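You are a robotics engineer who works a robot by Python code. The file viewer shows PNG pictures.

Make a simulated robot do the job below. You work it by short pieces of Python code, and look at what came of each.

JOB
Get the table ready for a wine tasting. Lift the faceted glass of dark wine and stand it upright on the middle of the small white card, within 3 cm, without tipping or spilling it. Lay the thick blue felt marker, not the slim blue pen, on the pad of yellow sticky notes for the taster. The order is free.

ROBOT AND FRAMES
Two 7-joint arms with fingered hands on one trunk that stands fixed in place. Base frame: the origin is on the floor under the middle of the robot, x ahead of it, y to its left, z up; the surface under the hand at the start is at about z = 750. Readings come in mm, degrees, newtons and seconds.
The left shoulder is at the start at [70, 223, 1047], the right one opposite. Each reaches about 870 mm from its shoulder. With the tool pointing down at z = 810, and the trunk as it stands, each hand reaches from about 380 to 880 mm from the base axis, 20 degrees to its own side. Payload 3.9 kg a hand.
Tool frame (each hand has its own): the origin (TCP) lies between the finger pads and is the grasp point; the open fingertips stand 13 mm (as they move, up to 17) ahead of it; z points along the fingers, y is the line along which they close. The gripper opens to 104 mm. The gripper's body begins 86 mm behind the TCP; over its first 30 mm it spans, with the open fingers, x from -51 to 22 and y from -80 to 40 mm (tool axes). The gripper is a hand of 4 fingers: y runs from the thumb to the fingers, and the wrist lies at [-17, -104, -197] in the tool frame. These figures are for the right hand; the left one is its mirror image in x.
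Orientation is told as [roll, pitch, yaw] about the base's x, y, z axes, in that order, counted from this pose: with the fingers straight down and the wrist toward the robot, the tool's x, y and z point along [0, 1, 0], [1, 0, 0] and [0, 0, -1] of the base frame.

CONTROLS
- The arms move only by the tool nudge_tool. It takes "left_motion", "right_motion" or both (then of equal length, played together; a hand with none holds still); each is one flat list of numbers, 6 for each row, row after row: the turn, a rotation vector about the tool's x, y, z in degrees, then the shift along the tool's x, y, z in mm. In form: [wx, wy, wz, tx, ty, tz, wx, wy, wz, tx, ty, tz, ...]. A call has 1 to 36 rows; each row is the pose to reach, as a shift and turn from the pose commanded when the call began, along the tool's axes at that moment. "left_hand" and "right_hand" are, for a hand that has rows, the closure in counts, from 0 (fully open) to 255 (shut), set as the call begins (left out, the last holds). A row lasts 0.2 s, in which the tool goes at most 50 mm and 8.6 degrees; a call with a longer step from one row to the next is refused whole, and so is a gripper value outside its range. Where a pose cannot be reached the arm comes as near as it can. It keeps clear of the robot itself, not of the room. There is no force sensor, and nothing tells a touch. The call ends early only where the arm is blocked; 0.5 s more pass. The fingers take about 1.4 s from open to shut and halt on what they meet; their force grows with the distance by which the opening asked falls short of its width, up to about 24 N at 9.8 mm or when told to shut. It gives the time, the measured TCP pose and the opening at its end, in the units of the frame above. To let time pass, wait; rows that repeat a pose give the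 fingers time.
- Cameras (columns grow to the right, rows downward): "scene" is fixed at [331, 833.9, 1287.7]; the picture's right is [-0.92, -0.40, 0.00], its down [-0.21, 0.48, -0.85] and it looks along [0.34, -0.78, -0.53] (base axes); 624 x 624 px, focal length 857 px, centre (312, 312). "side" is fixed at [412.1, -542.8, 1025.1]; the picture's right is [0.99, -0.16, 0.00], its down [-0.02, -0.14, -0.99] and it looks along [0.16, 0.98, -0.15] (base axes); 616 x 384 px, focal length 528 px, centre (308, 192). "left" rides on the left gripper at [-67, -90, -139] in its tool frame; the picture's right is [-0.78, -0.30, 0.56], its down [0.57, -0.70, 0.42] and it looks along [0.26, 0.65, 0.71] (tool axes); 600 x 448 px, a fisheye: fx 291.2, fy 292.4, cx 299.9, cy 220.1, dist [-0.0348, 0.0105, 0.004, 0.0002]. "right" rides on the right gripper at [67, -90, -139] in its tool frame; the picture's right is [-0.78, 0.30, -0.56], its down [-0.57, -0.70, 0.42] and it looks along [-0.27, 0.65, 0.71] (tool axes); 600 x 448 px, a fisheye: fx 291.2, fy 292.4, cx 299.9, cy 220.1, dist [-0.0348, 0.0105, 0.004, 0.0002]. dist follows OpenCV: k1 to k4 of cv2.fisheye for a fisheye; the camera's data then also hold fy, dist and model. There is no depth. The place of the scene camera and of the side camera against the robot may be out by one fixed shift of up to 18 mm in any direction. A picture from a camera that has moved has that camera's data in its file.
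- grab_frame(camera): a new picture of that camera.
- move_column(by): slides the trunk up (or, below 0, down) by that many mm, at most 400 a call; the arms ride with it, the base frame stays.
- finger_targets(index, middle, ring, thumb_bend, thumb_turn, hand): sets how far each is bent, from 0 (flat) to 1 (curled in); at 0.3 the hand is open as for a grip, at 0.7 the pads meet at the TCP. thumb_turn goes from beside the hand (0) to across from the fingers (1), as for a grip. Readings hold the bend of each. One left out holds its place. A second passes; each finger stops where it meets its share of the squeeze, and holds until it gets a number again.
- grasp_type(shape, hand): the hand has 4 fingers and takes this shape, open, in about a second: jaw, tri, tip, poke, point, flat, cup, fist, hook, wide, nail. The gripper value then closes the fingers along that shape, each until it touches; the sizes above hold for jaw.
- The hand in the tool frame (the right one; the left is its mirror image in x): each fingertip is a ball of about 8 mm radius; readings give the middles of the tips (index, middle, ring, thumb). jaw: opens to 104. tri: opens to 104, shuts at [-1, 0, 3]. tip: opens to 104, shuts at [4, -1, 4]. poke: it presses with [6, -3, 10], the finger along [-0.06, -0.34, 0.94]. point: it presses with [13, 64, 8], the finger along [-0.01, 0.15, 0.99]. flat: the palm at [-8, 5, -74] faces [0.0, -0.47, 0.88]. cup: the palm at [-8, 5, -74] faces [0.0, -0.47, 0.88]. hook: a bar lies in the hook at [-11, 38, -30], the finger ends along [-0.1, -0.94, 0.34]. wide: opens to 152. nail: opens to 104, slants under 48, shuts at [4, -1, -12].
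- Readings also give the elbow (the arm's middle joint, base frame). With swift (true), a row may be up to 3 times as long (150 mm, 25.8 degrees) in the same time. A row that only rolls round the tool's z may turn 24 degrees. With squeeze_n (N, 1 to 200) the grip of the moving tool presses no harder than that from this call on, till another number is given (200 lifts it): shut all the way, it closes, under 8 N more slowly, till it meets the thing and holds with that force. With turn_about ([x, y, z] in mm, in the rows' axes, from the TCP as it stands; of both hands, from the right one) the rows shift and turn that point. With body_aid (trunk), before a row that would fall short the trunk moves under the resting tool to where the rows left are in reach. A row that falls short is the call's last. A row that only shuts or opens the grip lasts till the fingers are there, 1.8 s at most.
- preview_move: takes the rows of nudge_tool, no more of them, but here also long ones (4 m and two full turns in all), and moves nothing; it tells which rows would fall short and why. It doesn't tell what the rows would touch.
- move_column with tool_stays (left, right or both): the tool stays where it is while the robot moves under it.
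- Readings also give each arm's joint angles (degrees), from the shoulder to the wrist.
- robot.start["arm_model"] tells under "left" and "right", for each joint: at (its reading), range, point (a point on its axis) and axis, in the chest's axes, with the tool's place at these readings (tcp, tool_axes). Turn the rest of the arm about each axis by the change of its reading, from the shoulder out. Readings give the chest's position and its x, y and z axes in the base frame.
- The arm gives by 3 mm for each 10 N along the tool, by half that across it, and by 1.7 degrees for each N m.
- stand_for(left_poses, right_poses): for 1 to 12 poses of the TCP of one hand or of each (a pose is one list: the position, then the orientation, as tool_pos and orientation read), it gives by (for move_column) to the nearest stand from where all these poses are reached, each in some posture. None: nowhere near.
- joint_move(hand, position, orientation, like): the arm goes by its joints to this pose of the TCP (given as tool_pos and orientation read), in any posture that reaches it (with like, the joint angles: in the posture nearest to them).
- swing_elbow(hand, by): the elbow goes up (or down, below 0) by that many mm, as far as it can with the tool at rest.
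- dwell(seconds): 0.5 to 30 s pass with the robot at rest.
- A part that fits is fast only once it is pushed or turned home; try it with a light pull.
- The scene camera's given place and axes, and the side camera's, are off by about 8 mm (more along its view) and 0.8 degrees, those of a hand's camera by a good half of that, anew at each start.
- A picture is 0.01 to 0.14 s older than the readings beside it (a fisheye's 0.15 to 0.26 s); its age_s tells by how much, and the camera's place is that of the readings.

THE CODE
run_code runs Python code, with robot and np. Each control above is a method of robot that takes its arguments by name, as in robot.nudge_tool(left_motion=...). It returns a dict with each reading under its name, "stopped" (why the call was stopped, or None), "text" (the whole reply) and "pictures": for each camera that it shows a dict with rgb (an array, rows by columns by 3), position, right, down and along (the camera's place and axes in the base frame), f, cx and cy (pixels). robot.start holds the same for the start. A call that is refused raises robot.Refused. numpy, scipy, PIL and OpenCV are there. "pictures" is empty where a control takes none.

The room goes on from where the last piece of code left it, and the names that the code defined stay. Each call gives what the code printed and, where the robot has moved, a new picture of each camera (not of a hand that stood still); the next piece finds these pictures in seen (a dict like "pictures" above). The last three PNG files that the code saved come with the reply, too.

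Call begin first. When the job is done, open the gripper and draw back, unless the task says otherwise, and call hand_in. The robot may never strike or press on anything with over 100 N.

Request:
begin()

```text
The code runs in /workdir/runs/start0.
time: 0.0
left_tool_pos: [464.2, 388.4, 949.9]
left_orientation: [0.0, 0.0, -0.1]
left_width: 103.5
left_shape: jaw
left_bend: [0.3, 0.3, 0.3, 0.3, 0.98]
left_fingertips: [[-11.7, 59.4, 2.6], [10.9, 60.4, 4.1], [35.0, 60.0, 0.3], [0.7, -60.1, 0.7]]
left_joint angles: [1.1, 61.8, 25.9, 133.3, 64.5, -96.1, 27.5]
left_elbow: [100.9, 483.7, 924.5]
right_tool_pos: [599.8, 18.0, 1007.6]
right_orientation: [0.1, 0.0, 0.0]
right_width: 103.5
right_shape: jaw
right_bend: [0.3, 0.3, 0.3, 0.3, 0.98]
right_fingertips: [[11.8, 59.5, 2.5], [-11.6, 59.9, 4.1], [-34.7, 59.1, 0.3], [-0.5, -59.7, 0.9]]
right_joint angles: [92.8, 42.3, -58.2, 83.2, -114.3, 89.1, -122.5]
right_elbow: [361.3, -305.2, 1127.3]
trunk travel left (down, up): [-500.0, 440.0]
chest position: [0.2, 0.3, 1046.7]
chest axes: [[1.0, -0.0002, -0.0002], [0.0002, 1.0, -0.0001], [0.0002, 0.0001, 1.0]]
at 0 s; pictures: scene, right, left, side
```

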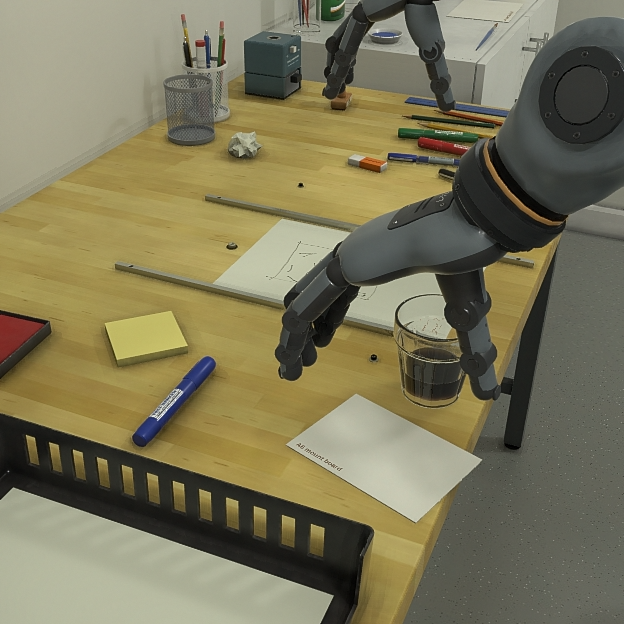

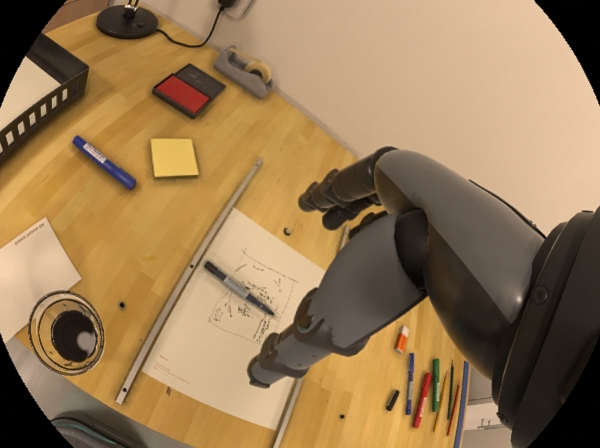

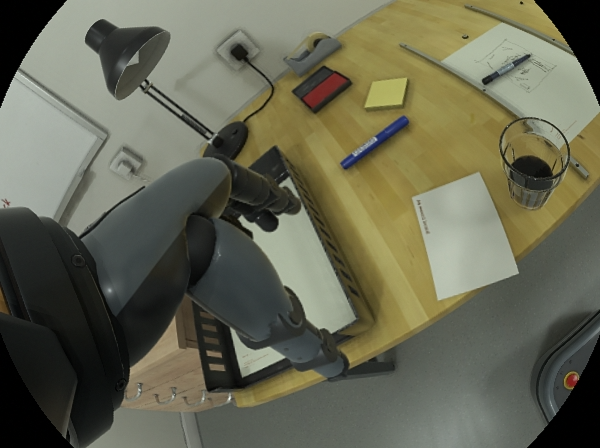

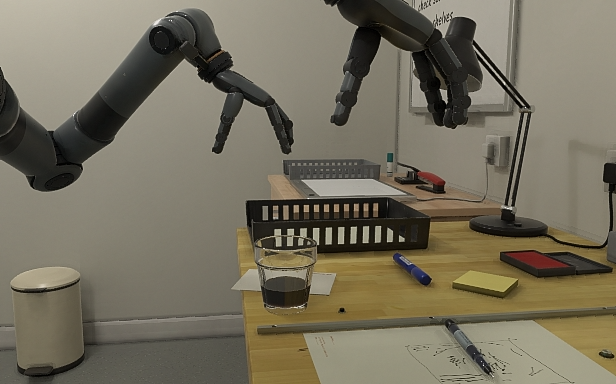

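```python
import numpy as np, cv2
from PIL import Image
S=robot.start
print(S.keys())
for k,p in S['pictures'].items():
    print(k,{a:(np.round(b,4).tolist() if not isinstance(b,str) else b) for a,b in p.items() if a!='rgb'})
print(S['arm_model'])
def crop(p,box,sc,name):
    im=Image.fromarray(p['rgb']).crop(box); im=im.resize((int(im.width*sc),int(im.height*sc)),Image.BICUBIC); im.save(name)
P=S['pictures']
crop(P['scene'],(80,260,520,540),2.5,'a.png')
crop(P['side'],(210,200,550,384),3,'b.png')
crop(P['left'],(320,40,600,320),4,'c.png')
```

```text
dict_keys(['stopped', 'text', 'time', 'left_tool_pos', 'left_orientation', 'left_width', 'left_shape', 'left_bend', 'left_fingertips', 'left_joint angles', 'left_elbow', 'right_tool_pos', 'right_orientation', 'right_width', 'right_shape', 'right_bend', 'right_fingertips', 'right_joint angles', 'right_elbow', 'trunk travel left (down, up)', 'chest position', 'chest axes', 'pictures', 'arm_model'])
scene {'position': [331.0, 833.9, 1287.7], 'right': [-0.9165, -0.4, 0.0], 'down': [-0.2101, 0.4815, -0.8509], 'along': [0.3404, -0.7799, -0.5253], 'f': 857.2, 'cx': 312.0, 'cy': 312.0, 'age_s': 0.042}
right {'position': [510.5, 86.7, 1146.6], 'right': [0.2959, -0.7755, 0.5577], 'down': [-0.7005, -0.5731, -0.4253], 'along': [0.6494, -0.2649, -0.7128], 'f': 291.2, 'cx': 299.9, 'cy': 220.1, 'fy': 292.4, 'dist': [-0.0348, 0.0105, 0.004, 0.0002], 'model': 'fisheye', 'age_s': 0.184}
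left {'position': [377.0, 321.6, 1089.5], 'right': [-0.2964, -0.7761, -0.5567], 'down': [-0.7012, 0.5726, -0.4249], 'along': [0.6484, 0.2644, -0.7139], 'f': 291.2, 'cx': 299.9, 'cy': 220.1, 'fy': 292.4, 'dist': [-0.0348, 0.0105, 0.004, 0.0002], 'model': 'fisheye', 'age_s': 0.23}
side {'position': [412.1, -542.8, 1025.1], 'right': [0.9867, -0.1625, 0.0], 'down': [-0.0238, -0.1445, -0.9892], 'along': [0.1607, 0.9761, -0.1464], 'f': 527.5, 'cx': 308.0, 'cy': 192.0, 'age_s': 0.073}
{'left': {'at': [1.14, 61.85, 25.9, 133.28, 64.47, -96.13, 27.46], 'range': [[-66.0, 170.0], [-23.0, 147.0], [-147.0, 147.0], [2.0, 144.0], [-164.0, 164.0], [-115.0, 115.0], [-172.0, 172.0]], 'point': [[69.8, 153.4, 0.1], [70.2, 222.9, 0.1], [71.5, 299.4, -40.8], [101.0, 483.9, -124.3], [189.4, 457.1, -59.1], [360.5, 405.5, 100.8], [393.6, 405.5, 56.9]], 'axis': [[0.0, -0.9553, -0.2956], [0.9998, -0.0059, 0.0192], [-0.0143, -0.8817, 0.4716], [0.4494, -0.427, -0.7847], [-0.6405, 0.4583, -0.6162], [-0.3682, -0.8874, -0.2773], [-0.6017, 0.0001, 0.7987]], 'slides': [False, False, False, False, False, False, False], 'tcp': [464.9, 388.7, -95.7], 'tool_axes': [[0.0, 1.0, -0.0001], [1.0, 0.0, -0.0001], [-0.0001, -0.0001, -1.0]]}, 'right': {'at': [92.82, 42.32, -58.15, 83.19, -114.27, 89.1, -122.53], 'range': [[-66.0, 170.0], [-23.0, 147.0], [-147.0, 147.0], [2.0, 144.0], [-164.0, 164.0], [-115.0, 115.0], [-172.0, 172.0]], 'point': [[69.8, -153.7, 0.1], [90.3, -216.8, 20.6], [168.8, -250.9, 35.2], [361.8, -303.6, 78.0], [435.2, -226.5, 115.9], [495.6, 2.0, 156.8], [528.7, 2.0, 112.9]], 'axis': [[0.0, -0.9554, 0.2954], [0.0494, -0.295, -0.9542], [0.9042, -0.3925, 0.1682], [-0.2658, -0.209, 0.9411], [0.4391, 0.8428, 0.3112], [-0.6731, 0.5381, -0.5073], [0.6019, 0.0, -0.7986]], 'slides': [False, False, False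, False, False, False, False], 'tcp': [600.0, 18.8, -39.7], 'tool_axes': [[0.0003, 1.0, 0.0002], [1.0, -0.0003, 0.0001], [0.0001, 0.0002, -1.0]]}}
at 0 s; pictures: a.png, b.png, c.png
```

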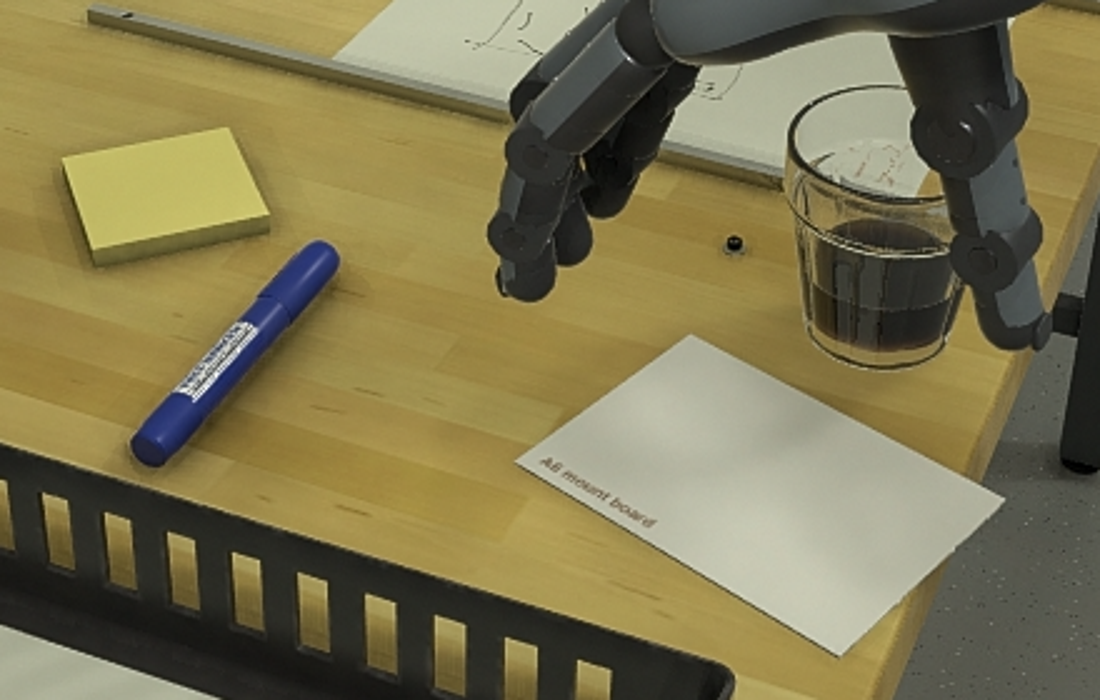

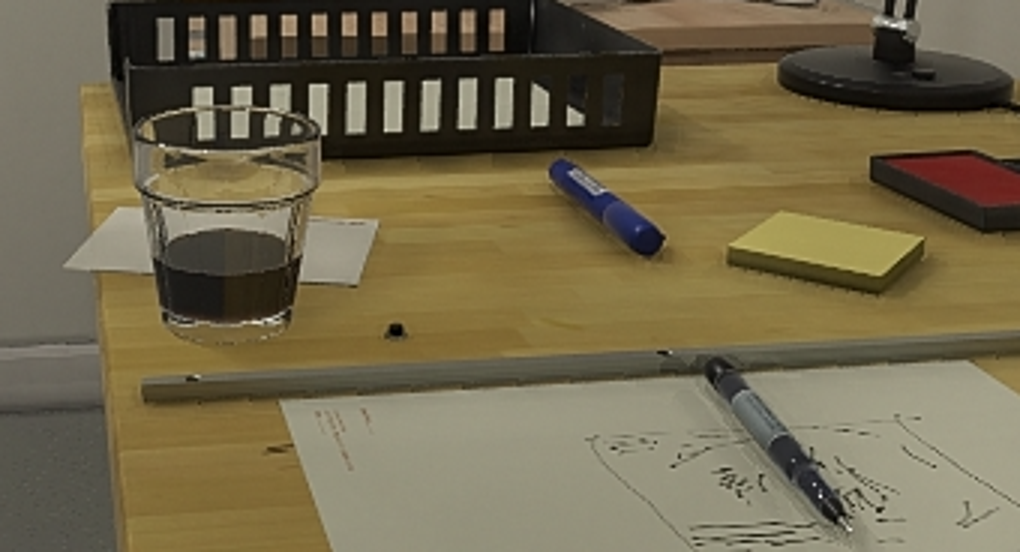

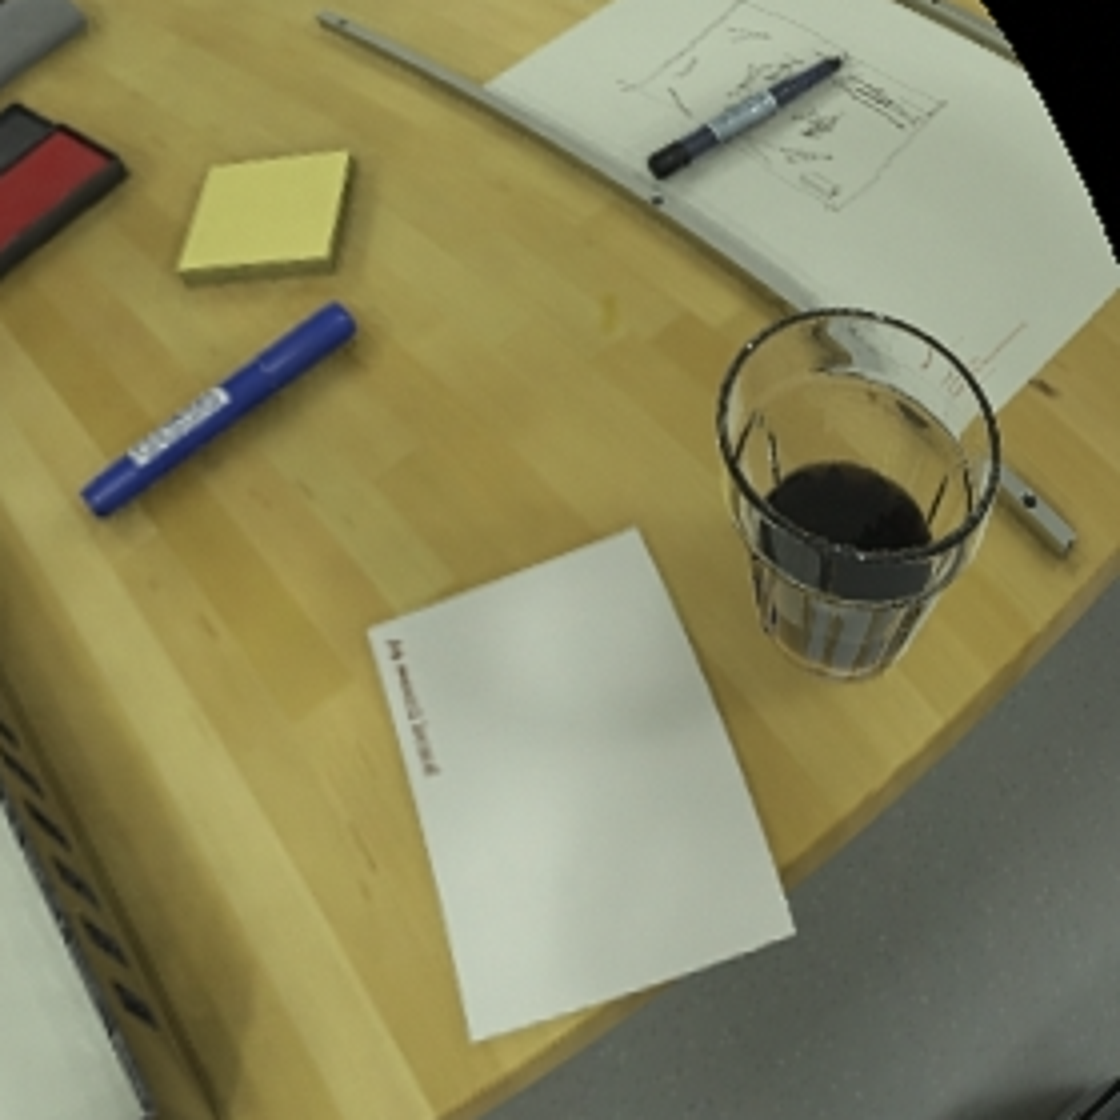

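```python
from scipy.spatial.transform import Rotation as Rot
from scipy.optimize import least_squares
def camR(p): return np.array([p['right'],p['down'],p['along']],float)
def ray(p,uv):
    u,v=uv
    fy=p.get('fy',p['f'])
    x=(u-p['cx'])/p['f']; y=(v-p['cy'])/fy
    if p.get('model')=='fisheye':
        td=np.hypot(x,y); k=p['dist']; t=td
        for _ in range(20):
            t=td/(1+k[0]*t**2+k[1]*t**4+k[2]*t**6+k[3]*t**8)
        d=np.array([x/td*np.sin(t),y/td*np.sin(t),np.cos(t)]) if td>1e-9 else np.array([0,0,1.])
    else:
        d=np.array([x,y,1.]); d/=np.linalg.norm(d)
    return np.array(p['position'],float), camR(p).T@d
def proj(p,X):
    X=np.atleast_2d(np.array(X,float))
    c=(X-np.array(p['position']))@camR(p).T
    fy=p.get('fy',p['f'])
    if p.get('model')=='fisheye':
        r=np.hypot(c[:,0],c[:,1]); t=np.arctan2(r,c[:,2]); k=p['dist']
        td=t*(1+k[0]*t**2+k[1]*t**4+k[2]*t**6+k[3]*t**8)
        x=c[:,0]/np.maximum(r,1e-9)*td; y=c[:,1]/np.maximum(r,1e-9)*td
    else:
        x=c[:,0]/c[:,2]; y=c[:,1]/c[:,2]
    return np.stack([x*p['f']+p['cx'],y*fy+p['cy']],1)
def onz(p,uv,z):
    o,d=ray(p,uv); return o+d*(z-o[2])/d[2]
def tri(obs):
    A=np.zeros((3,3)); b=np.zeros(3)
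    for p,uv in obs:
        o,d=ray(p,uv); M=np.eye(3)-np.outer(d,d); A+=M; b+=M@o
    X=np.linalg.solve(A,b)
    return X,[np.round(proj(p,X)[0]-uv,1).tolist() for p,uv in obs]
def un(box,sc,uv): return np.array([box[0]+(uv[0]+.5)/sc-.5, box[1]+(uv[1]+.5)/sc-.5])
np.set_printoptions(precision=1,suppress=True)
sc_=lambda uv:un((80,260),2.5,uv); sd_=lambda uv:un((210,200),3,uv); lf_=lambda uv:un((320,40),4,uv)
pts0={
'c1':{'scene':sc_((691,335)),'left':lf_((637,527)),'side':sd_((358,286))},
'c2':{'scene':sc_((515,462)),'left':lf_((368,631)),'side':sd_((379,221))},
'c3':{'scene':sc_((840,657)),'left':lf_((472,1041)),'side':sd_((119,207))},
'c4':{'scene':sc_((1005,499)),'left':lf_((795,932)),'side':sd_((64,267))},
'p1':{'scene':sc_((62,158)),'left':lf_((213,167)),'side':sd_((924,236))},
'p2':{'scene':sc_((227,127)),'left':lf_((350,151)),'side':sd_((882,277))},
'p3':{'scene':sc_((270,214)),'left':lf_((333,259)),'side':sd_((727,247))},
'p4':{'scene':sc_((92,250)),'left':lf_((179,270)),'side':sd_((778,210))},
}
for k,o in pts0.items():
    X,r=tri([(P[c],uv) for c,uv in o.items()])
    print(k,X,r,[ (c,onz(P[c],uv,750 if k[0]=='c' else 760)[:2]) for c,uv in o.items()])
crop(P['right'],(0,100,280,420),3.5,'a.png')
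crop(P['scene'],(300,60,560,220),4,'b.png')
```

```text
c1 [562.9 187.7 762.7] [[1.8, 5.0], [-0.5, -4.2], [-0.6, -0.7]] [('scene', array([573.3, 164.8])), ('left', array([564.5, 186.5])), ('side', array([570.4, 219.9]))]
c2 [594.4 284.5 763.3] [[2.9, 4.0], [-1.6, -3.8], [-0.6, 0.1]] [('scene', array([606.1, 266.4])), ('left', array([596.6, 284.6])), ('side', array([604.8, 327.1]))]
c3 [455.8 329.2 765.4] [[1.9, 0.9], [-0.2, -0.4], [0.6, -0.2]] [('scene', array([461.3, 313.9])), ('left', array([458.9, 329.6])), ('side', array([457.1, 379.8]))]
c4 [424.2 234.1 765.4] [[1.4, 3.4], [1.6, -1.1], [1.5, -1.3]] [('scene', array([429.4, 212.3])), ('left', array([426.6, 232.3])), ('side', array([422.4, 274.4]))]
p1 [862.3 187.9 768.7] [[2.9, 6.0], [-2.5, -4.6], [-1.1, 1.7]] [('scene', array([881.8, 167.6])), ('left', array([856.7, 189.6])), ('side', array([884.2, 220.7]))]
p2 [809.3 136.2 768.1] [[2.2, 6.5], [-2.1, -5.1], [-1.3, 1.2]] [('scene', array([826.7, 113.9])), ('left', array([803.2, 139.2])), ('side', array([826.7, 162.5]))]
p3 [754.  189.4 768.7] [[3.2, 6.2], [-2.7, -5.4], [-1.3, 1.3]] [('scene', array([770.6, 169.3])), ('left', array([748.7, 190.9])), ('side', array([770.4, 220.2]))]
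p4 [808.3 242.2 769.5] [[3.5, 5.6], [-2.7, -4.4], [-0.8, 1.4]] [('scene', array([826.5, 224. ])), ('left', array([805.1, 242.8])), ('side', array([828.2, 278.9]))]
at 0 s; pictures: a.png, b.png
```

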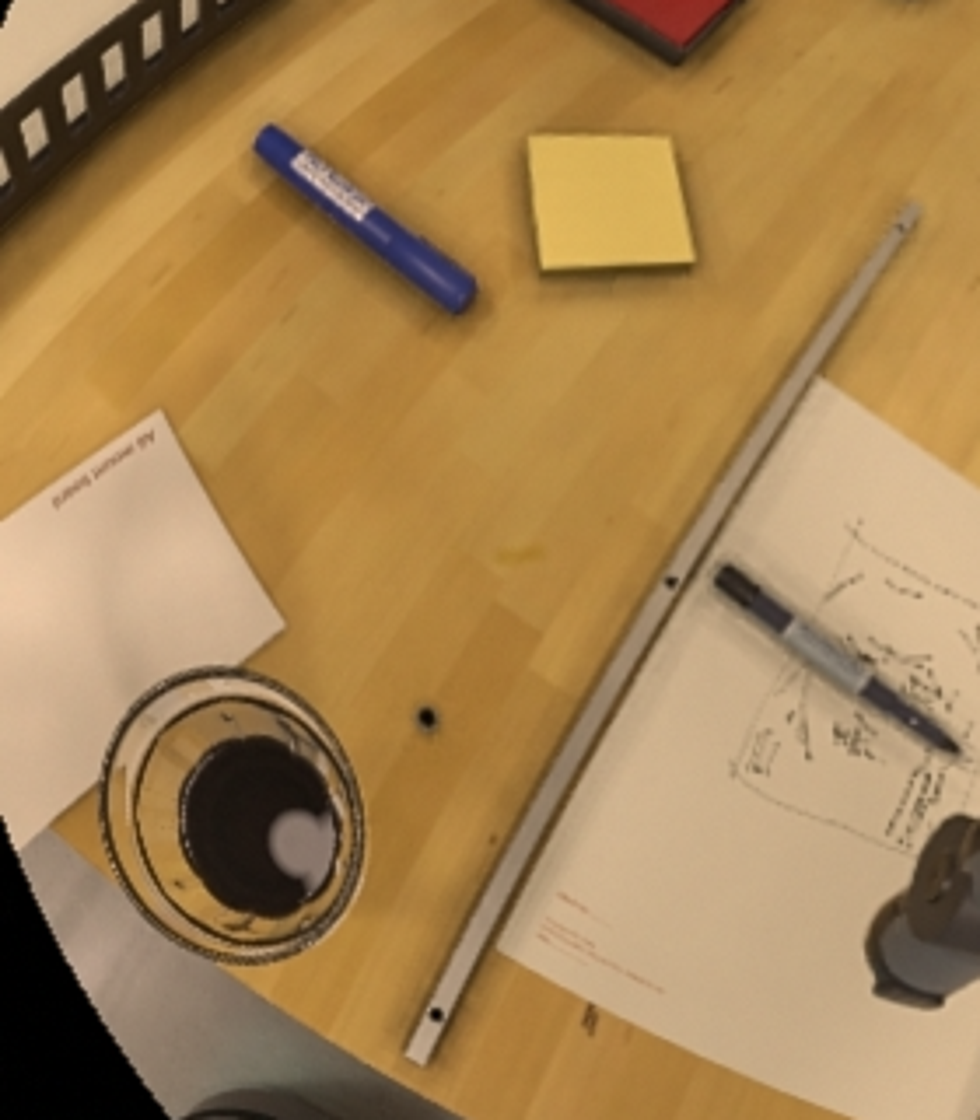

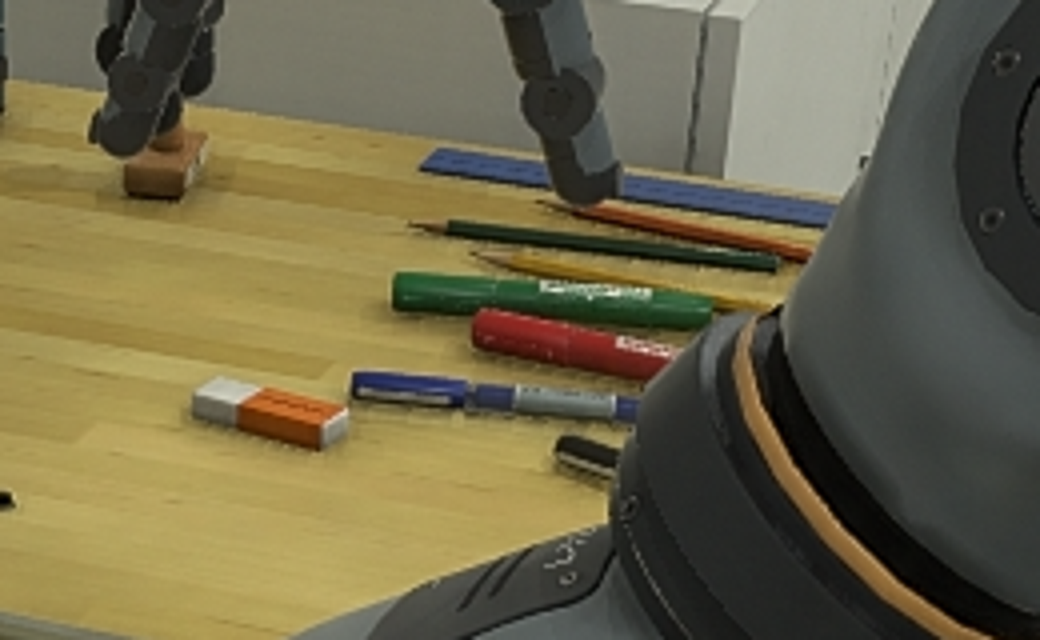

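```python
R0=np.array([[0,1,0],[1,0,0],[0,0,-1.]]).T
def o2R(o): return Rot.from_euler('xyz',o,degrees=True).as_matrix()@R0
def R2o(R): return Rot.from_matrix(R@R0.T).as_euler('xyz',degrees=True)
last=dict(S)
def upd(r):
    for k,v in r.items():
        if k not in('pictures',): last[k]=v
    return r
def pose(h): return np.array(last[h+'_tool_pos'],float), o2R(last[h+'_orientation'])
def rows_to(h,pos,ori=None,step=25,astep=5,ease=True,start=None):
    p0,Ra=pose(h) if start is None else start
    Rb=Ra if ori is None else (o2R(ori) if np.ndim(ori)==1 else ori)
    d=Ra.T@(np.array(pos,float)-p0); w=Rot.from_matrix(Ra.T@Rb).as_rotvec(degrees=True)
    k=1.57 if ease else 1
    n=int(max(1,np.ceil(k*np.linalg.norm(d)/step),np.ceil(k*np.linalg.norm(w)/astep)))
    n=min(n,36)
    s=np.arange(1,n+1)/n
    if ease: s=(1-np.cos(np.pi*s))/2
    return [float(x) for t in s for x in np.r_[w*t,d*t]]
def show(r,h):
    print('t',r.get('time'),'stop',r.get('stopped'),h,r.get(h+'_tool_pos'),r.get(h+'_orientation'),'w',r.get(h+'_width'),'J',r.get(h+'_joint angles'),'elb',r.get(h+'_elbow'))
def go(h,pos,ori=None,step=30,astep=6,**kw):
    rows=rows_to(h,pos,ori,step,astep)
    r=robot.nudge_tool(**{h+'_motion':rows},**kw); upd(r); show(r,h); return r
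def prev(h,pos,ori=None):
    r=robot.preview_move(**{h+'_motion':rows_to(h,pos,ori,40,8,False)}); print(pos,ori,r['text']); return r
print('lamp',tri([(P['side'],(462,50)),(P['left'],(132,60))]))
print('tray corner',tri([(P['side'],(247,218)),(P['scene'],(372,530))]))
print('tray corner2',tri([(P['side'],(430,217)),(P['left'],(277,146))]))
print('glass rim',tri([(P['side'],sd_((228,128))),(P['left'],lf_((858,432))),(P['right'],un((0,100),3.5,(233,815)))]))
prev('left',[520,330,930],[0,0,-30])
prev('left',[600,330,930],[0,0,0])
prev('left',[490,150,820],[0,0,-30])
prev('left',[490,150,820],[0,0,0])
prev('right',[600,-150,1007],[0,0,0])
```

```text
lamp (array([ 891.3,  481.8, 1123.5]), [[-1.9, 14.5], [-9.9, -11.0]])
tray corner (array([461.2, 418.3, 836.6]), [[2.6, -0.9], [6.4, 3.4]])
tray corner2 (array([803.4, 409. , 820.9]), [[-2.5, 3.5], [-2.8, -3.8]])
glass rim (array([495.1, 152.3, 846.7]), [[-0.5, 4.1], [2.3, -6.0], [-5.5, -3.7]])
[520, 330, 930] [0, 0, -30] every row is in reach
left fingertips at the last pose, as now bent (base frame): [[566.0, 291.0, 928.0], [578.0, 310.0, 927.0], [590.0, 331.0, 931.0], [469.0, 360.0, 930.0]]
[600, 330, 930] [0, 0, 0] every row is in reach
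left fingertips at the last pose, as now bent (base frame): [[660.0, 319.0, 928.0], [661.0, 342.0, 927.0], [661.0, 366.0, 931.0], [541.0, 330.0, 930.0]]
[490, 150, 820] [0, 0, -30] every row is in reach
left fingertips at the last pose, as now bent (base frame): [[536.0, 111.0, 818.0], [549.0, 130.0, 817.0], [561.0, 151.0, 821.0], [439.0, 180.0, 820.0]]
[490, 150, 820] [0, 0, 0] every row is in reach
left fingertips at the last pose, as now bent (base frame): [[550.0, 138.0, 818.0], [551.0, 161.0, 817.0], [551.0, 185.0, 821.0], [431.0, 150.0, 820.0]]
[600, -150, 1007] [0, 0, 0] every row is in reach
right fingertips at the last pose, as now bent (base frame): [[659.0, -137.0, 1004.0], [660.0, -160.0, 1003.0], [659.0, -184.0, 1007.0], [540.0, -149.0, 1006.0]]
at 0 s; pictures: scene, side
```

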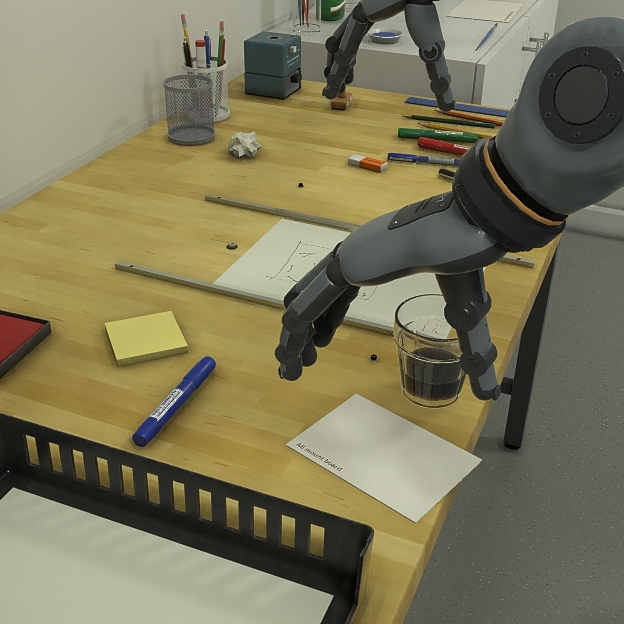

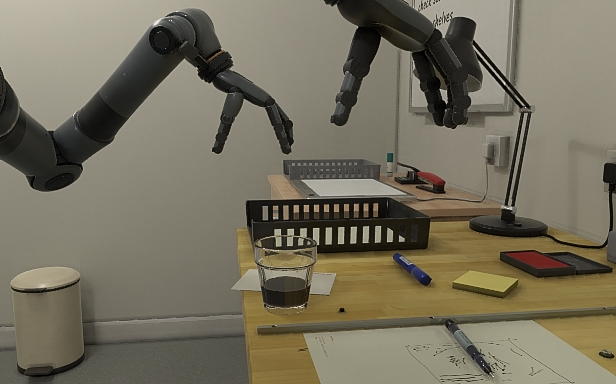

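```python
views=[]
def snap(cams=('left','scene','side'),name=None):
    r=robot.dwell(seconds=0.5); upd(r)
    v={'state':{k:r[k] for k in r if k not in('pictures','text')}}
    for c in cams:
        g=robot.grab_frame(camera=c); v[c]=g['pictures'][c]
    views.append(v); return v
views.append({'state':{k:S[k] for k in S if k not in('pictures','text','arm_model')},**P})
go('right',[600,-160,1007],[0,0,0])
snap(('left','right','scene','side'))
go('left',[580,340,950],[0,0,0]); snap()
go('left',[560,300,950],[0,0,-40]); snap()
def mosaic(ims,name,cols=2):
    h=max(i.shape[0] for i in ims); w=max(i.shape[1] for i in ims)
    rows=(len(ims)+cols-1)//cols
    M=np.zeros((rows*h,cols*w,3),np.uint8)
    for k,i in enumerate(ims): M[(k//cols)*h:(k//cols)*h+i.shape[0],(k%cols)*w:(k%cols)*w+i.shape[1]]=i
    Image.fromarray(M).save(name)
mosaic([views[1]['right']['rgb'],views[2]['left']['rgb'],views[3]['left']['rgb']],'a.png')
```

```text
t 2.4 stop None right [600.0, -158.8, 1006.6] [0.1, 0.0, 0.0] w 103.5 J [80.3, 70.2, -52.1, 95.5, -105.3, 81.8, -137.0] elb [282.5, -426.4, 1115.3]
t 4.6 stop None left [581.8, 341.4, 951.3] [0.0, 0.1, -0.1] w 103.7 J [28.9, 65.9, -5.4, 116.0, 59.1, -89.2, 33.7] elb [199.7, 474.6, 965.8]
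t 7.6 stop None left [559.5, 298.7, 949.7] [0.1, -0.1, -39.9] w 103.7 J [29.5, 63.0, 0.0, 112.9, 81.8, -88.2, -4.0] elb [202.9, 471.2, 955.2]
at 8 s; pictures: scene, right, left, side, a.png
```

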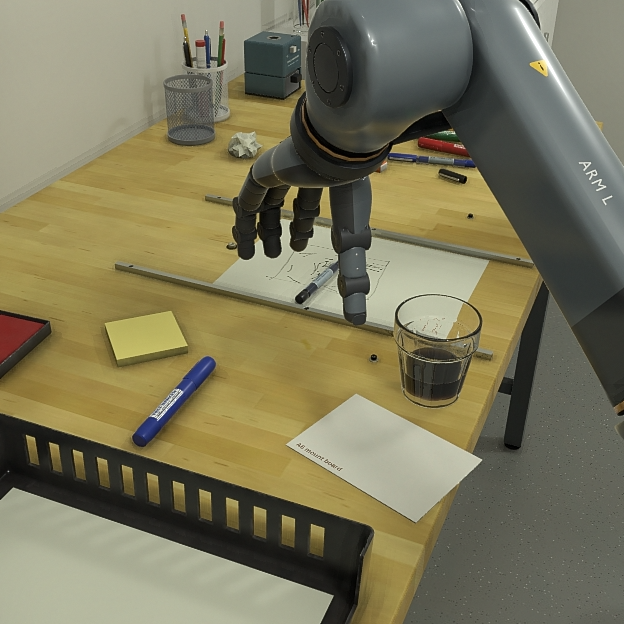

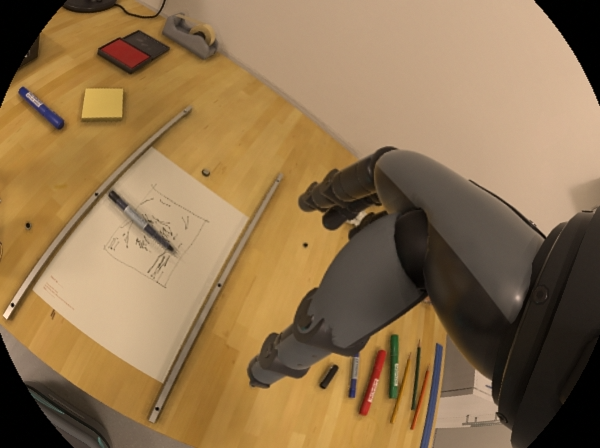

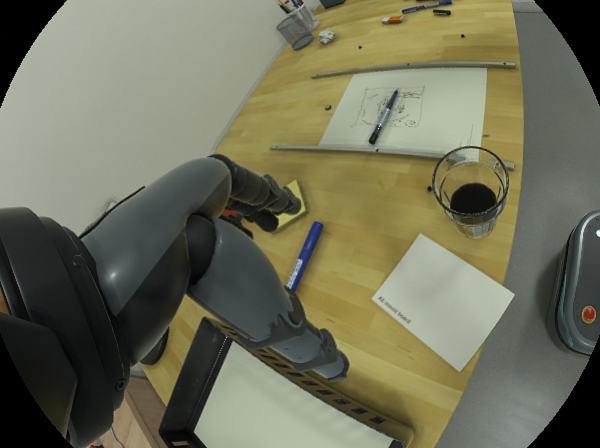

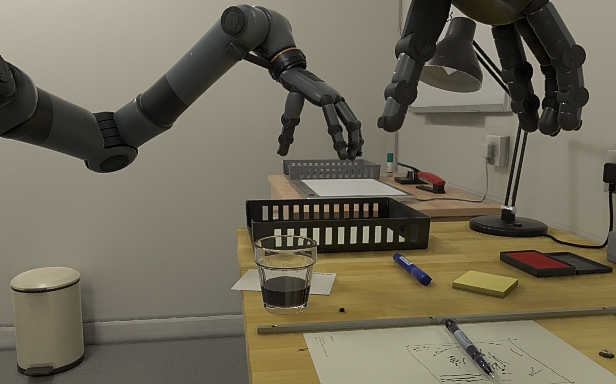

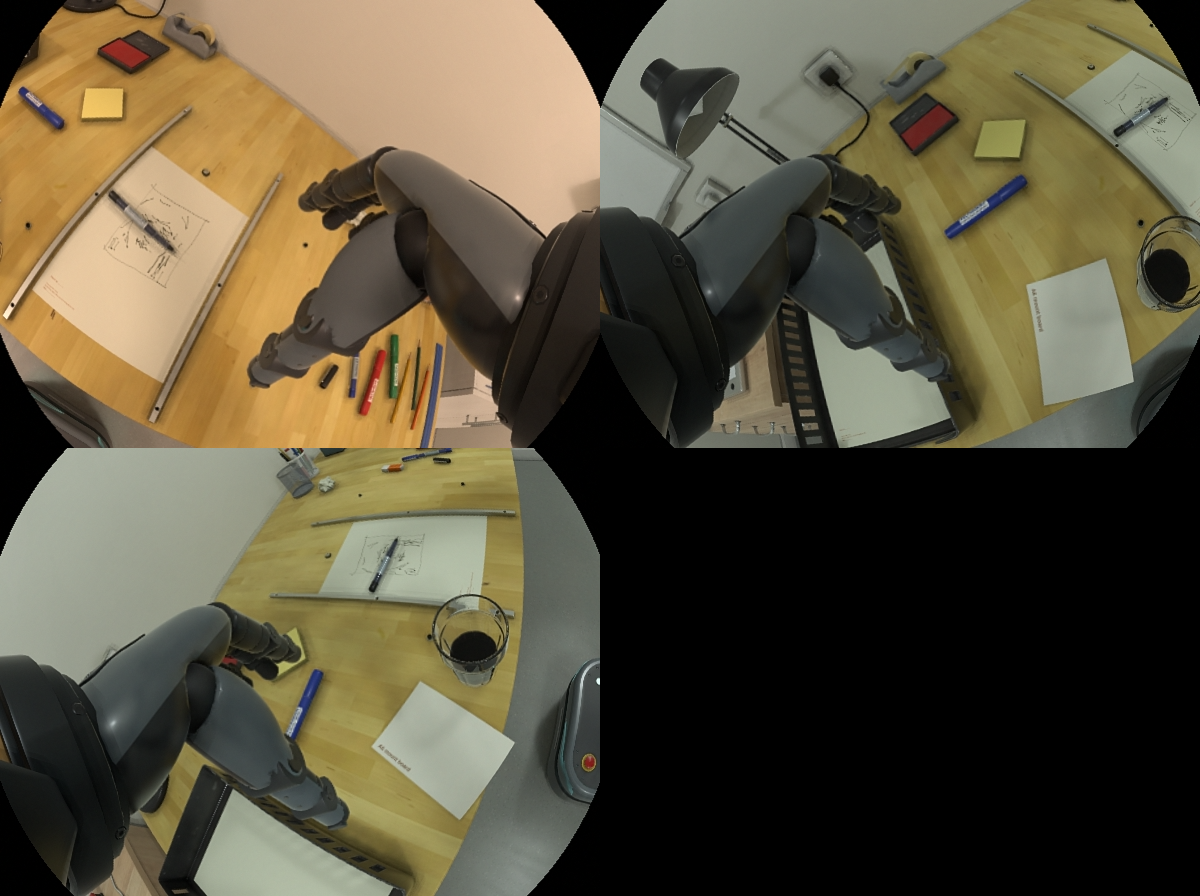

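```python
go('left',[640,300,930],[0,0,-70]); snap()
go('left',[620,330,920],[0,-22,-20]); snap()
go('left',[730,290,870],[0,0,-10]); snap()
go('left',[620,240,930],[0,0,25]); snap()
go('left',[580,300,990],[-15,15,-10]); snap()
mosaic([v['left']['rgb'] for v in views[4:9]],'a.png')
```

```text
t 10.3 stop None left [639.8, 299.6, 930.4] [0.0, -0.1, -69.9] w 103.7 J [53.1, 52.4, -13.6, 77.2, 89.6, -97.0, -44.3] elb [296.3, 408.9, 986.2]
t 14.0 stop None left [619.4, 330.1, 920.0] [0.2, -21.8, -20.3] w 103.7 J [14.6, 53.7, 4.6, 115.8, 58.2, -62.8, 5.1] elb [164.6, 453.1, 895.4]
t 16.3 stop None left [730.9, 289.7, 869.9] [-0.4, 0.0, -9.7] w 103.7 J [50.1, 44.1, -23.7, 78.7, 49.3, -75.5, 14.5] elb [306.2, 381.0, 951.2]
t 19.2 stop None left [620.6, 240.6, 929.7] [0.1, 0.1, 24.7] w 103.7 J [44.8, 44.4, -24.2, 109.8, 30.8, -107.5, 61.1] elb [288.6, 388.5, 927.0]
t 22.3 stop None left [579.4, 298.3, 991.1] [-14.8, 14.9, -9.6] w 103.7 J [47.0, 62.0, -9.8, 99.6, 80.7, -101.9, 31.1] elb [260.5, 445.4, 996.9]
at 23 s; pictures: scene, left, side, a.png
```

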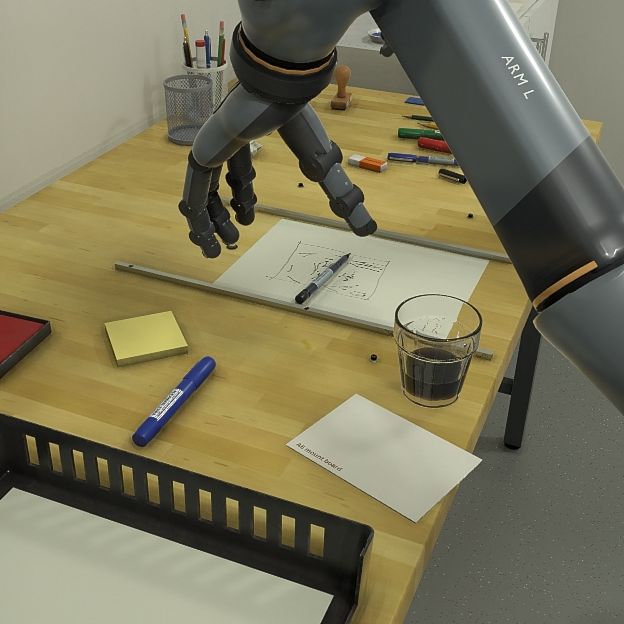

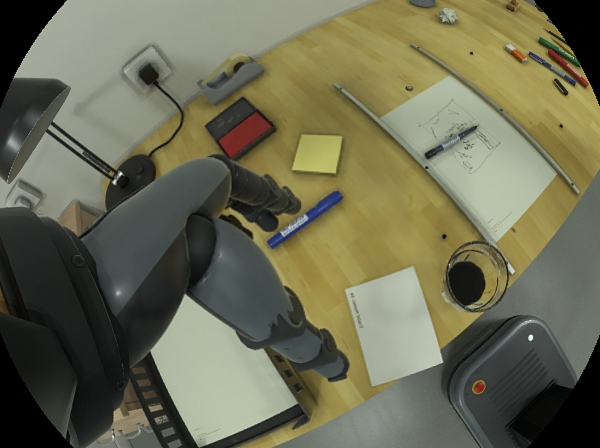

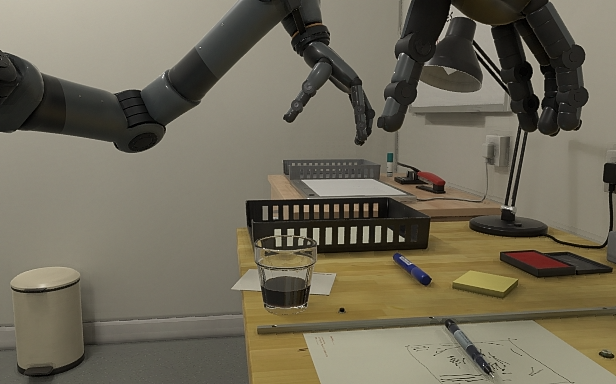

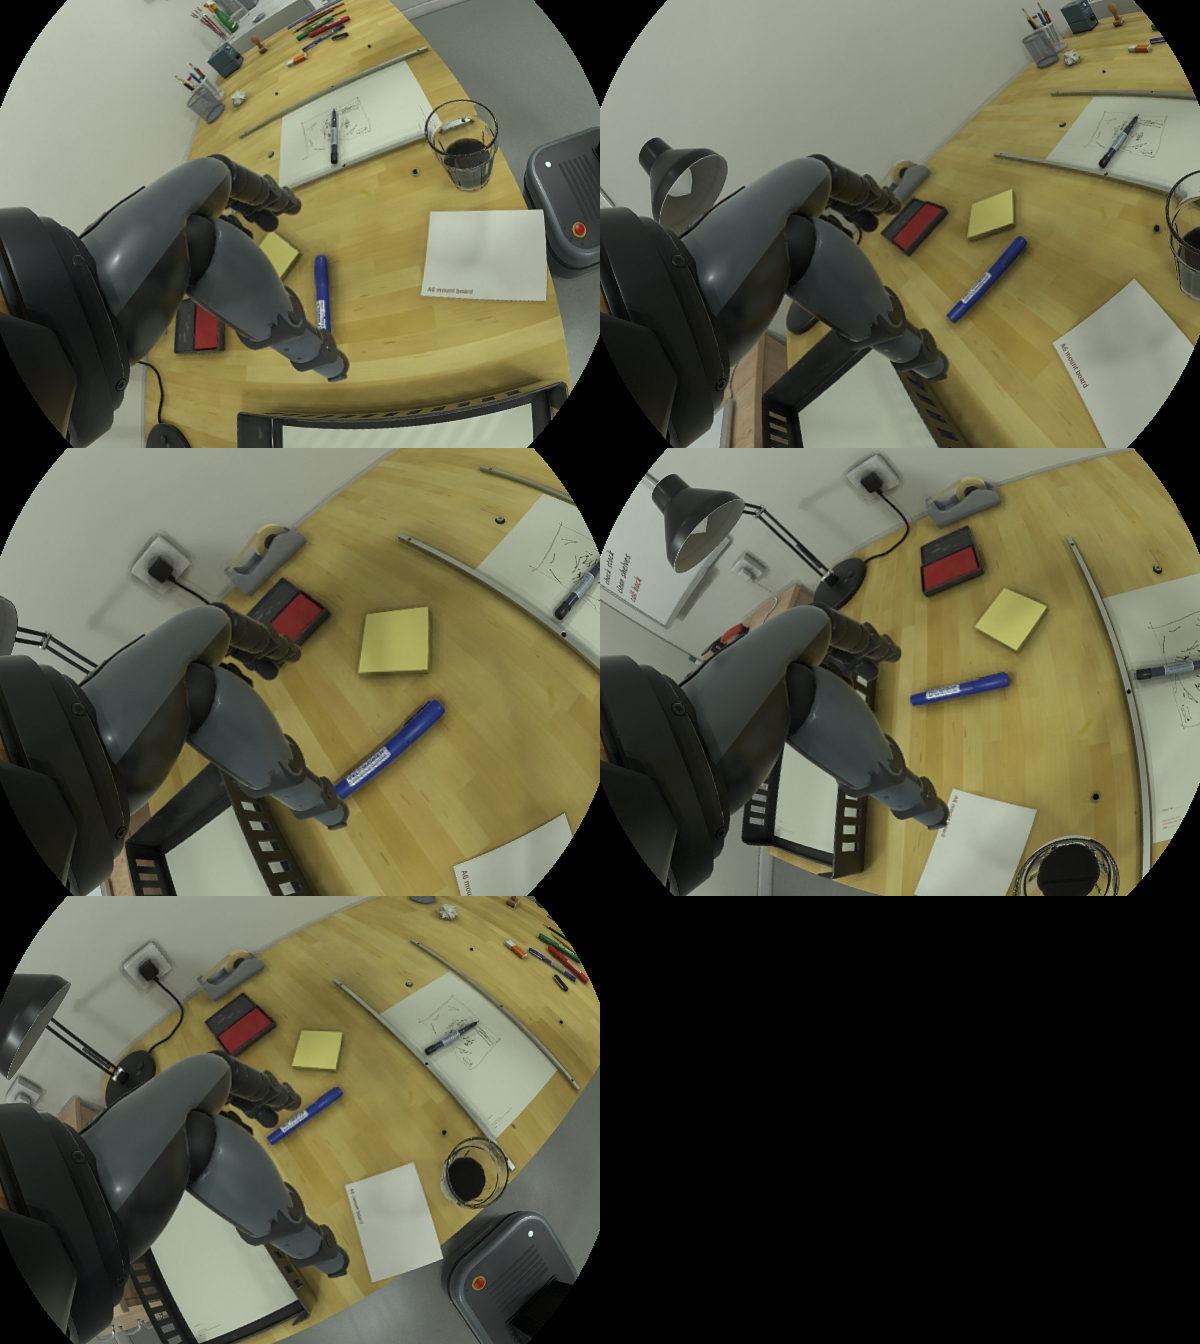

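```python
from scipy.ndimage import map_coordinates, gaussian_filter
def corr(p,x):
    q=dict(p); Rm=camR(p)
    q['position']=np.array(p['position'],float)+Rm.T@x[3:6]
    Rn=Rot.from_rotvec(x[:3],degrees=True).as_matrix()@Rm
    q['right'],q['down'],q['along']=Rn
    return q
CAL={c:np.zeros(6) for c in('left','right','scene','side')}
PT={k:onz(P['left'],o['left'],747 if k[0]=='c' else 757) for k,o in pts0.items()}
def edge_pts(p,A,B,C,chan,srch=4,n=24,lo=.1,hi=.9):
    img=gaussian_filter(chan,0.6)
    out=[]
    c=proj(p,C)[0]
    for t in np.linspace(lo,hi,n):
        X=A+(B-A)*t; u=proj(p,X)[0]; u2=proj(p,X+(B-A)*.01)[0]
        d=u2-u; d/=np.linalg.norm(d); nn=np.array([-d[1],d[0]])
        if nn@(u-c)<0: nn=-nn
        s=np.arange(-srch,srch+.01,.1); q=u+s[:,None]*nn
        if q.min()<2 or q[:,0].max()>chan.shape[1]-3 or q[:,1].max()>chan.shape[0]-3: continue
        v=map_coordinates(img,[q[:,1],q[:,0]],order=3,prefilter=False)
        g=-np.gradient(v,.1); i=np.argmax(g)
        if 0<i<len(s)-1 and g[i]>6: out.append(q[i])
    return out
# manual coarse corners
man={ (2,'left'):{'c1':(506,259),'c2':(427,284),'c3':(444,404),'c4':(534,381),'p1':(382,121),'p2':(425,120),'p3':(418,156),'p4':(375,155),'b':(540,223)},
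(3,'left'):{'c1':(421,234),'c2':(372,299),'c3':(460,371),'c4':(514,294),'b':(429,189)},
(4,'left'):{'c1':(430,211),'c2':(421,295),'c3':(545,300),'c4':(543,210),'b':(415,172)},
(5,'left'):{'c1':(535,279),'c2':(453,341),'p1':(373,204),'p2':(412,189),'p3':(412,220),'p4':(368,236),'b':(557,229)},
(6,'left'):{'c1':(566,366),'c2':(454,417),'p1':(366,165),'p2':(428,159),'p3':(428,221),'p4':(359,224)},
(7,'left'):{'c1':(436,362),'c2':(353,342),'p1':(405,140),'p2':(447,157),'p3':(417,202),'p4':(375,179),'b':(496,349)},
(8,'left'):{'c1':(413,267),'c2':(345,290),'c3':(372,386),'c4':(443,362),'p1':(301,135),'p2':(342,135),'p3':(335,173),'p4':(293,171),'b':(444,236)},
(0,'right'):{'c1':un((0,100),3.5,(286,627)),'c2':un((0,100),3.5,(160,410)),'p1':un((0,100),3.5,(670,136)),'p2':un((0,100),3.5,(694,262)),'p3':un((0,100),3.5,(541,269)),'p4':un((0,100),3.5,(528,135)),'b':un((0,100),3.5,(427,717))},
(1,'right'):{'p1':(123,89),'p2':(122,118),'p3':(82,118),'p4':(85,89),'b':(28,225)},
}
for c in('left','scene','side'): man[(0,c)]={k:o[c] for k,o in pts0.items()}
man[(0,'scene')]['b']=sc_((734,243)); man[(0,'side')]['b']=sd_((395,330))
PT['b']=np.array([560,135,752.])
names=list(PT); cams=list(CAL)
def unpack(x):
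    return {c:x[6*i:6*i+6] for i,c in enumerate(cams)},{k:x[24+3*i:27+3*i] for i,k in enumerate(names)}
def res(x):
    C,Q=unpack(x); r=[]
    for (i,c),o in man.items():
        p=corr(views[i][c],C[c])
        for k,uv in o.items(): r+=list((proj(p,Q[k])[0]-uv)/.7)
    for c in cams:
        s=(.45,4) if c in('left','right') else (.8,12)
        r+=list(C[c][:3]/s[0])+list(C[c][3:]/s[1])
    return np.array(r)
x0=np.r_[np.zeros(24),np.concatenate([PT[k] for k in names])]
sol=least_squares(res,x0,loss='soft_l1'); CAL,PT=unpack(sol.x)
np.set_printoptions(precision=2,suppress=True)
print(CAL); print(PT); print(np.sqrt(np.mean(sol.fun**2)))
for (i,c),o in man.items():
    p=corr(views[i][c],CAL[c]); print(i,c,{k:np.round(proj(p,PT[k])[0]-uv,1).tolist() for k,uv in o.items()})
for a,b in(('c1','c2'),('c2','c3'),('c3','c4'),('c4','c1'),('p1','p2'),('p2','p3'),('p3','p4'),('p4','p1')): print(a,b,np.linalg.norm(PT[a]-PT[b]))
```

```text
{'left': array([ 0.31, -0.07, -0.02, -0.62, -3.4 , -6.48]), 'right': array([ 0.57, -0.08, -0.47,  1.65,  1.07,  1.83]), 'scene': array([ 0.93, -0.44,  0.1 , -3.19, -1.67,  8.34]), 'side': array([-0.03,  0.12,  0.04,  2.2 , 13.65,  7.01])}
{'c1': array([562.16, 183.32, 751.52]), 'c2': array([595.06, 281.87, 752.38]), 'c3': array([455.77, 327.13, 752.71]), 'c4': array([423.37, 228.74, 752.59]), 'p1': array([861.2 , 186.6 , 759.65]), 'p2': array([807.98, 134.1 , 758.49]), 'p3': array([754.35, 187.51, 759.66]), 'p4': array([807.48, 240.08, 760.23]), 'b': array([567.56, 117.94, 752.53])}
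0.8797348956268678
2 left {'c1': [0.3, -0.6], 'c2': [0.1, 0.6], 'c3': [1.0, 0.6], 'c4': [0.0, 0.0], 'p1': [1.9, -0.2], 'p2': [0.4, -0.8], 'p3': [1.4, 0.5], 'p4': [-0.5, 1.2], 'b': [1.1, -0.7]}
3 left {'c1': [-1.1, 0.2], 'c2': [-1.2, 0.1], 'c3': [-1.5, 0.7], 'c4': [-0.4, 0.9], 'b': [0.0, 0.6]}
4 left {'c1': [1.2, 0.9], 'c2': [0.1, -0.2], 'c3': [0.5, -0.3], 'c4': [-0.1, -0.9], 'b': [0.4, 0.1]}
5 left {'c1': [-0.4, -0.4], 'c2': [-0.2, 1.4], 'p1': [-0.7, 0.3], 'p2': [0.2, -0.1], 'p3': [1.1, 2.2], 'p4': [-0.2, 1.5], 'b': [-0.3, -1.4]}
6 left {'c1': [-0.6, -1.5], 'c2': [0.4, 0.1], 'p1': [0.7, 0.3], 'p2': [-0.3, -1.2], 'p3': [-0.2, -1.1], 'p4': [0.3, -0.6]}
7 left {'c1': [0.2, 1.0], 'c2': [0.1, -0.8], 'p1': [-0.8, -0.2], 'p2': [-0.2, 1.5], 'p3': [-0.5, 0.6], 'p4': [-0.3, 0.1], 'b': [-0.9, 0.2]}
8 left {'c1': [0.3, -0.8], 'c2': [0.2, -1.1], 'c3': [0.2, -0.7], 'c4': [-0.3, -0.5], 'p1': [0.6, -1.2], 'p2': [0.2, 0.9], 'p3': [0.4, -0.3], 'p4': [-0.8, -1.7], 'b': [-0.2, 0.3]}
0 right {'c1': [-0.3, -0.2], 'c2': [0.2, 0.1], 'p1': [-0.2, 0.7], 'p2': [0.2, 0.2], 'p3': [0.5, -0.1], 'p4': [-0.2, 0.8], 'b': [0.1, -0.2]}
1 right {'p1': [-0.1, -0.1], 'p2': [0.1, -0.7], 'p3': [-0.6, 0.1], 'p4': [0.4, -0.2], 'b': [-0.2, 0.1]}
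0 left {'c1': [0.3, 1.0], 'c2': [0.1, 0.0], 'c3': [0.1, 0.4], 'c4': [0.2, 0.5], 'p1': [-0.5, -0.1], 'p2': [-0.1, -0.1], 'p3': [-1.2, -0.7], 'p4': [-0.1, -0.1]}
0 scene {'c1': [0.5, 0.1], 'c2': [0.1, 0.0], 'c3': [-0.7, -0.1], 'c4': [0.1, -0.1], 'p1': [-0.4, -0.1], 'p2': [-0.3, 0.3], 'p3': [-0.3, 0.0], 'p4': [0.8, -0.1], 'b': [0.4, 0.1]}
0 side {'c1': [-0.8, -0.4], 'c2': [-0.0, -0.3], 'c3': [0.1, 0.2], 'c4': [0.1, 0.1], 'p1': [-0.0, 0.1], 'p2': [-0.3, 0.2], 'p3': [0.1, -0.3], 'p4': [0.2, 0.0], 'b': [0.6, 0.4]}
c1 c2 103.9027103325698
c2 c3 146.4554820562382
c3 c4 103.5905336825002
c4 c1 146.03976794567254
p1 p2 74.76688327108309
p2 p3 75.700871058376
p3 p4 74.75013822360972
p4 p1 75.7990047870127
at 23 s; pictures: none, as the robot has not moved
```

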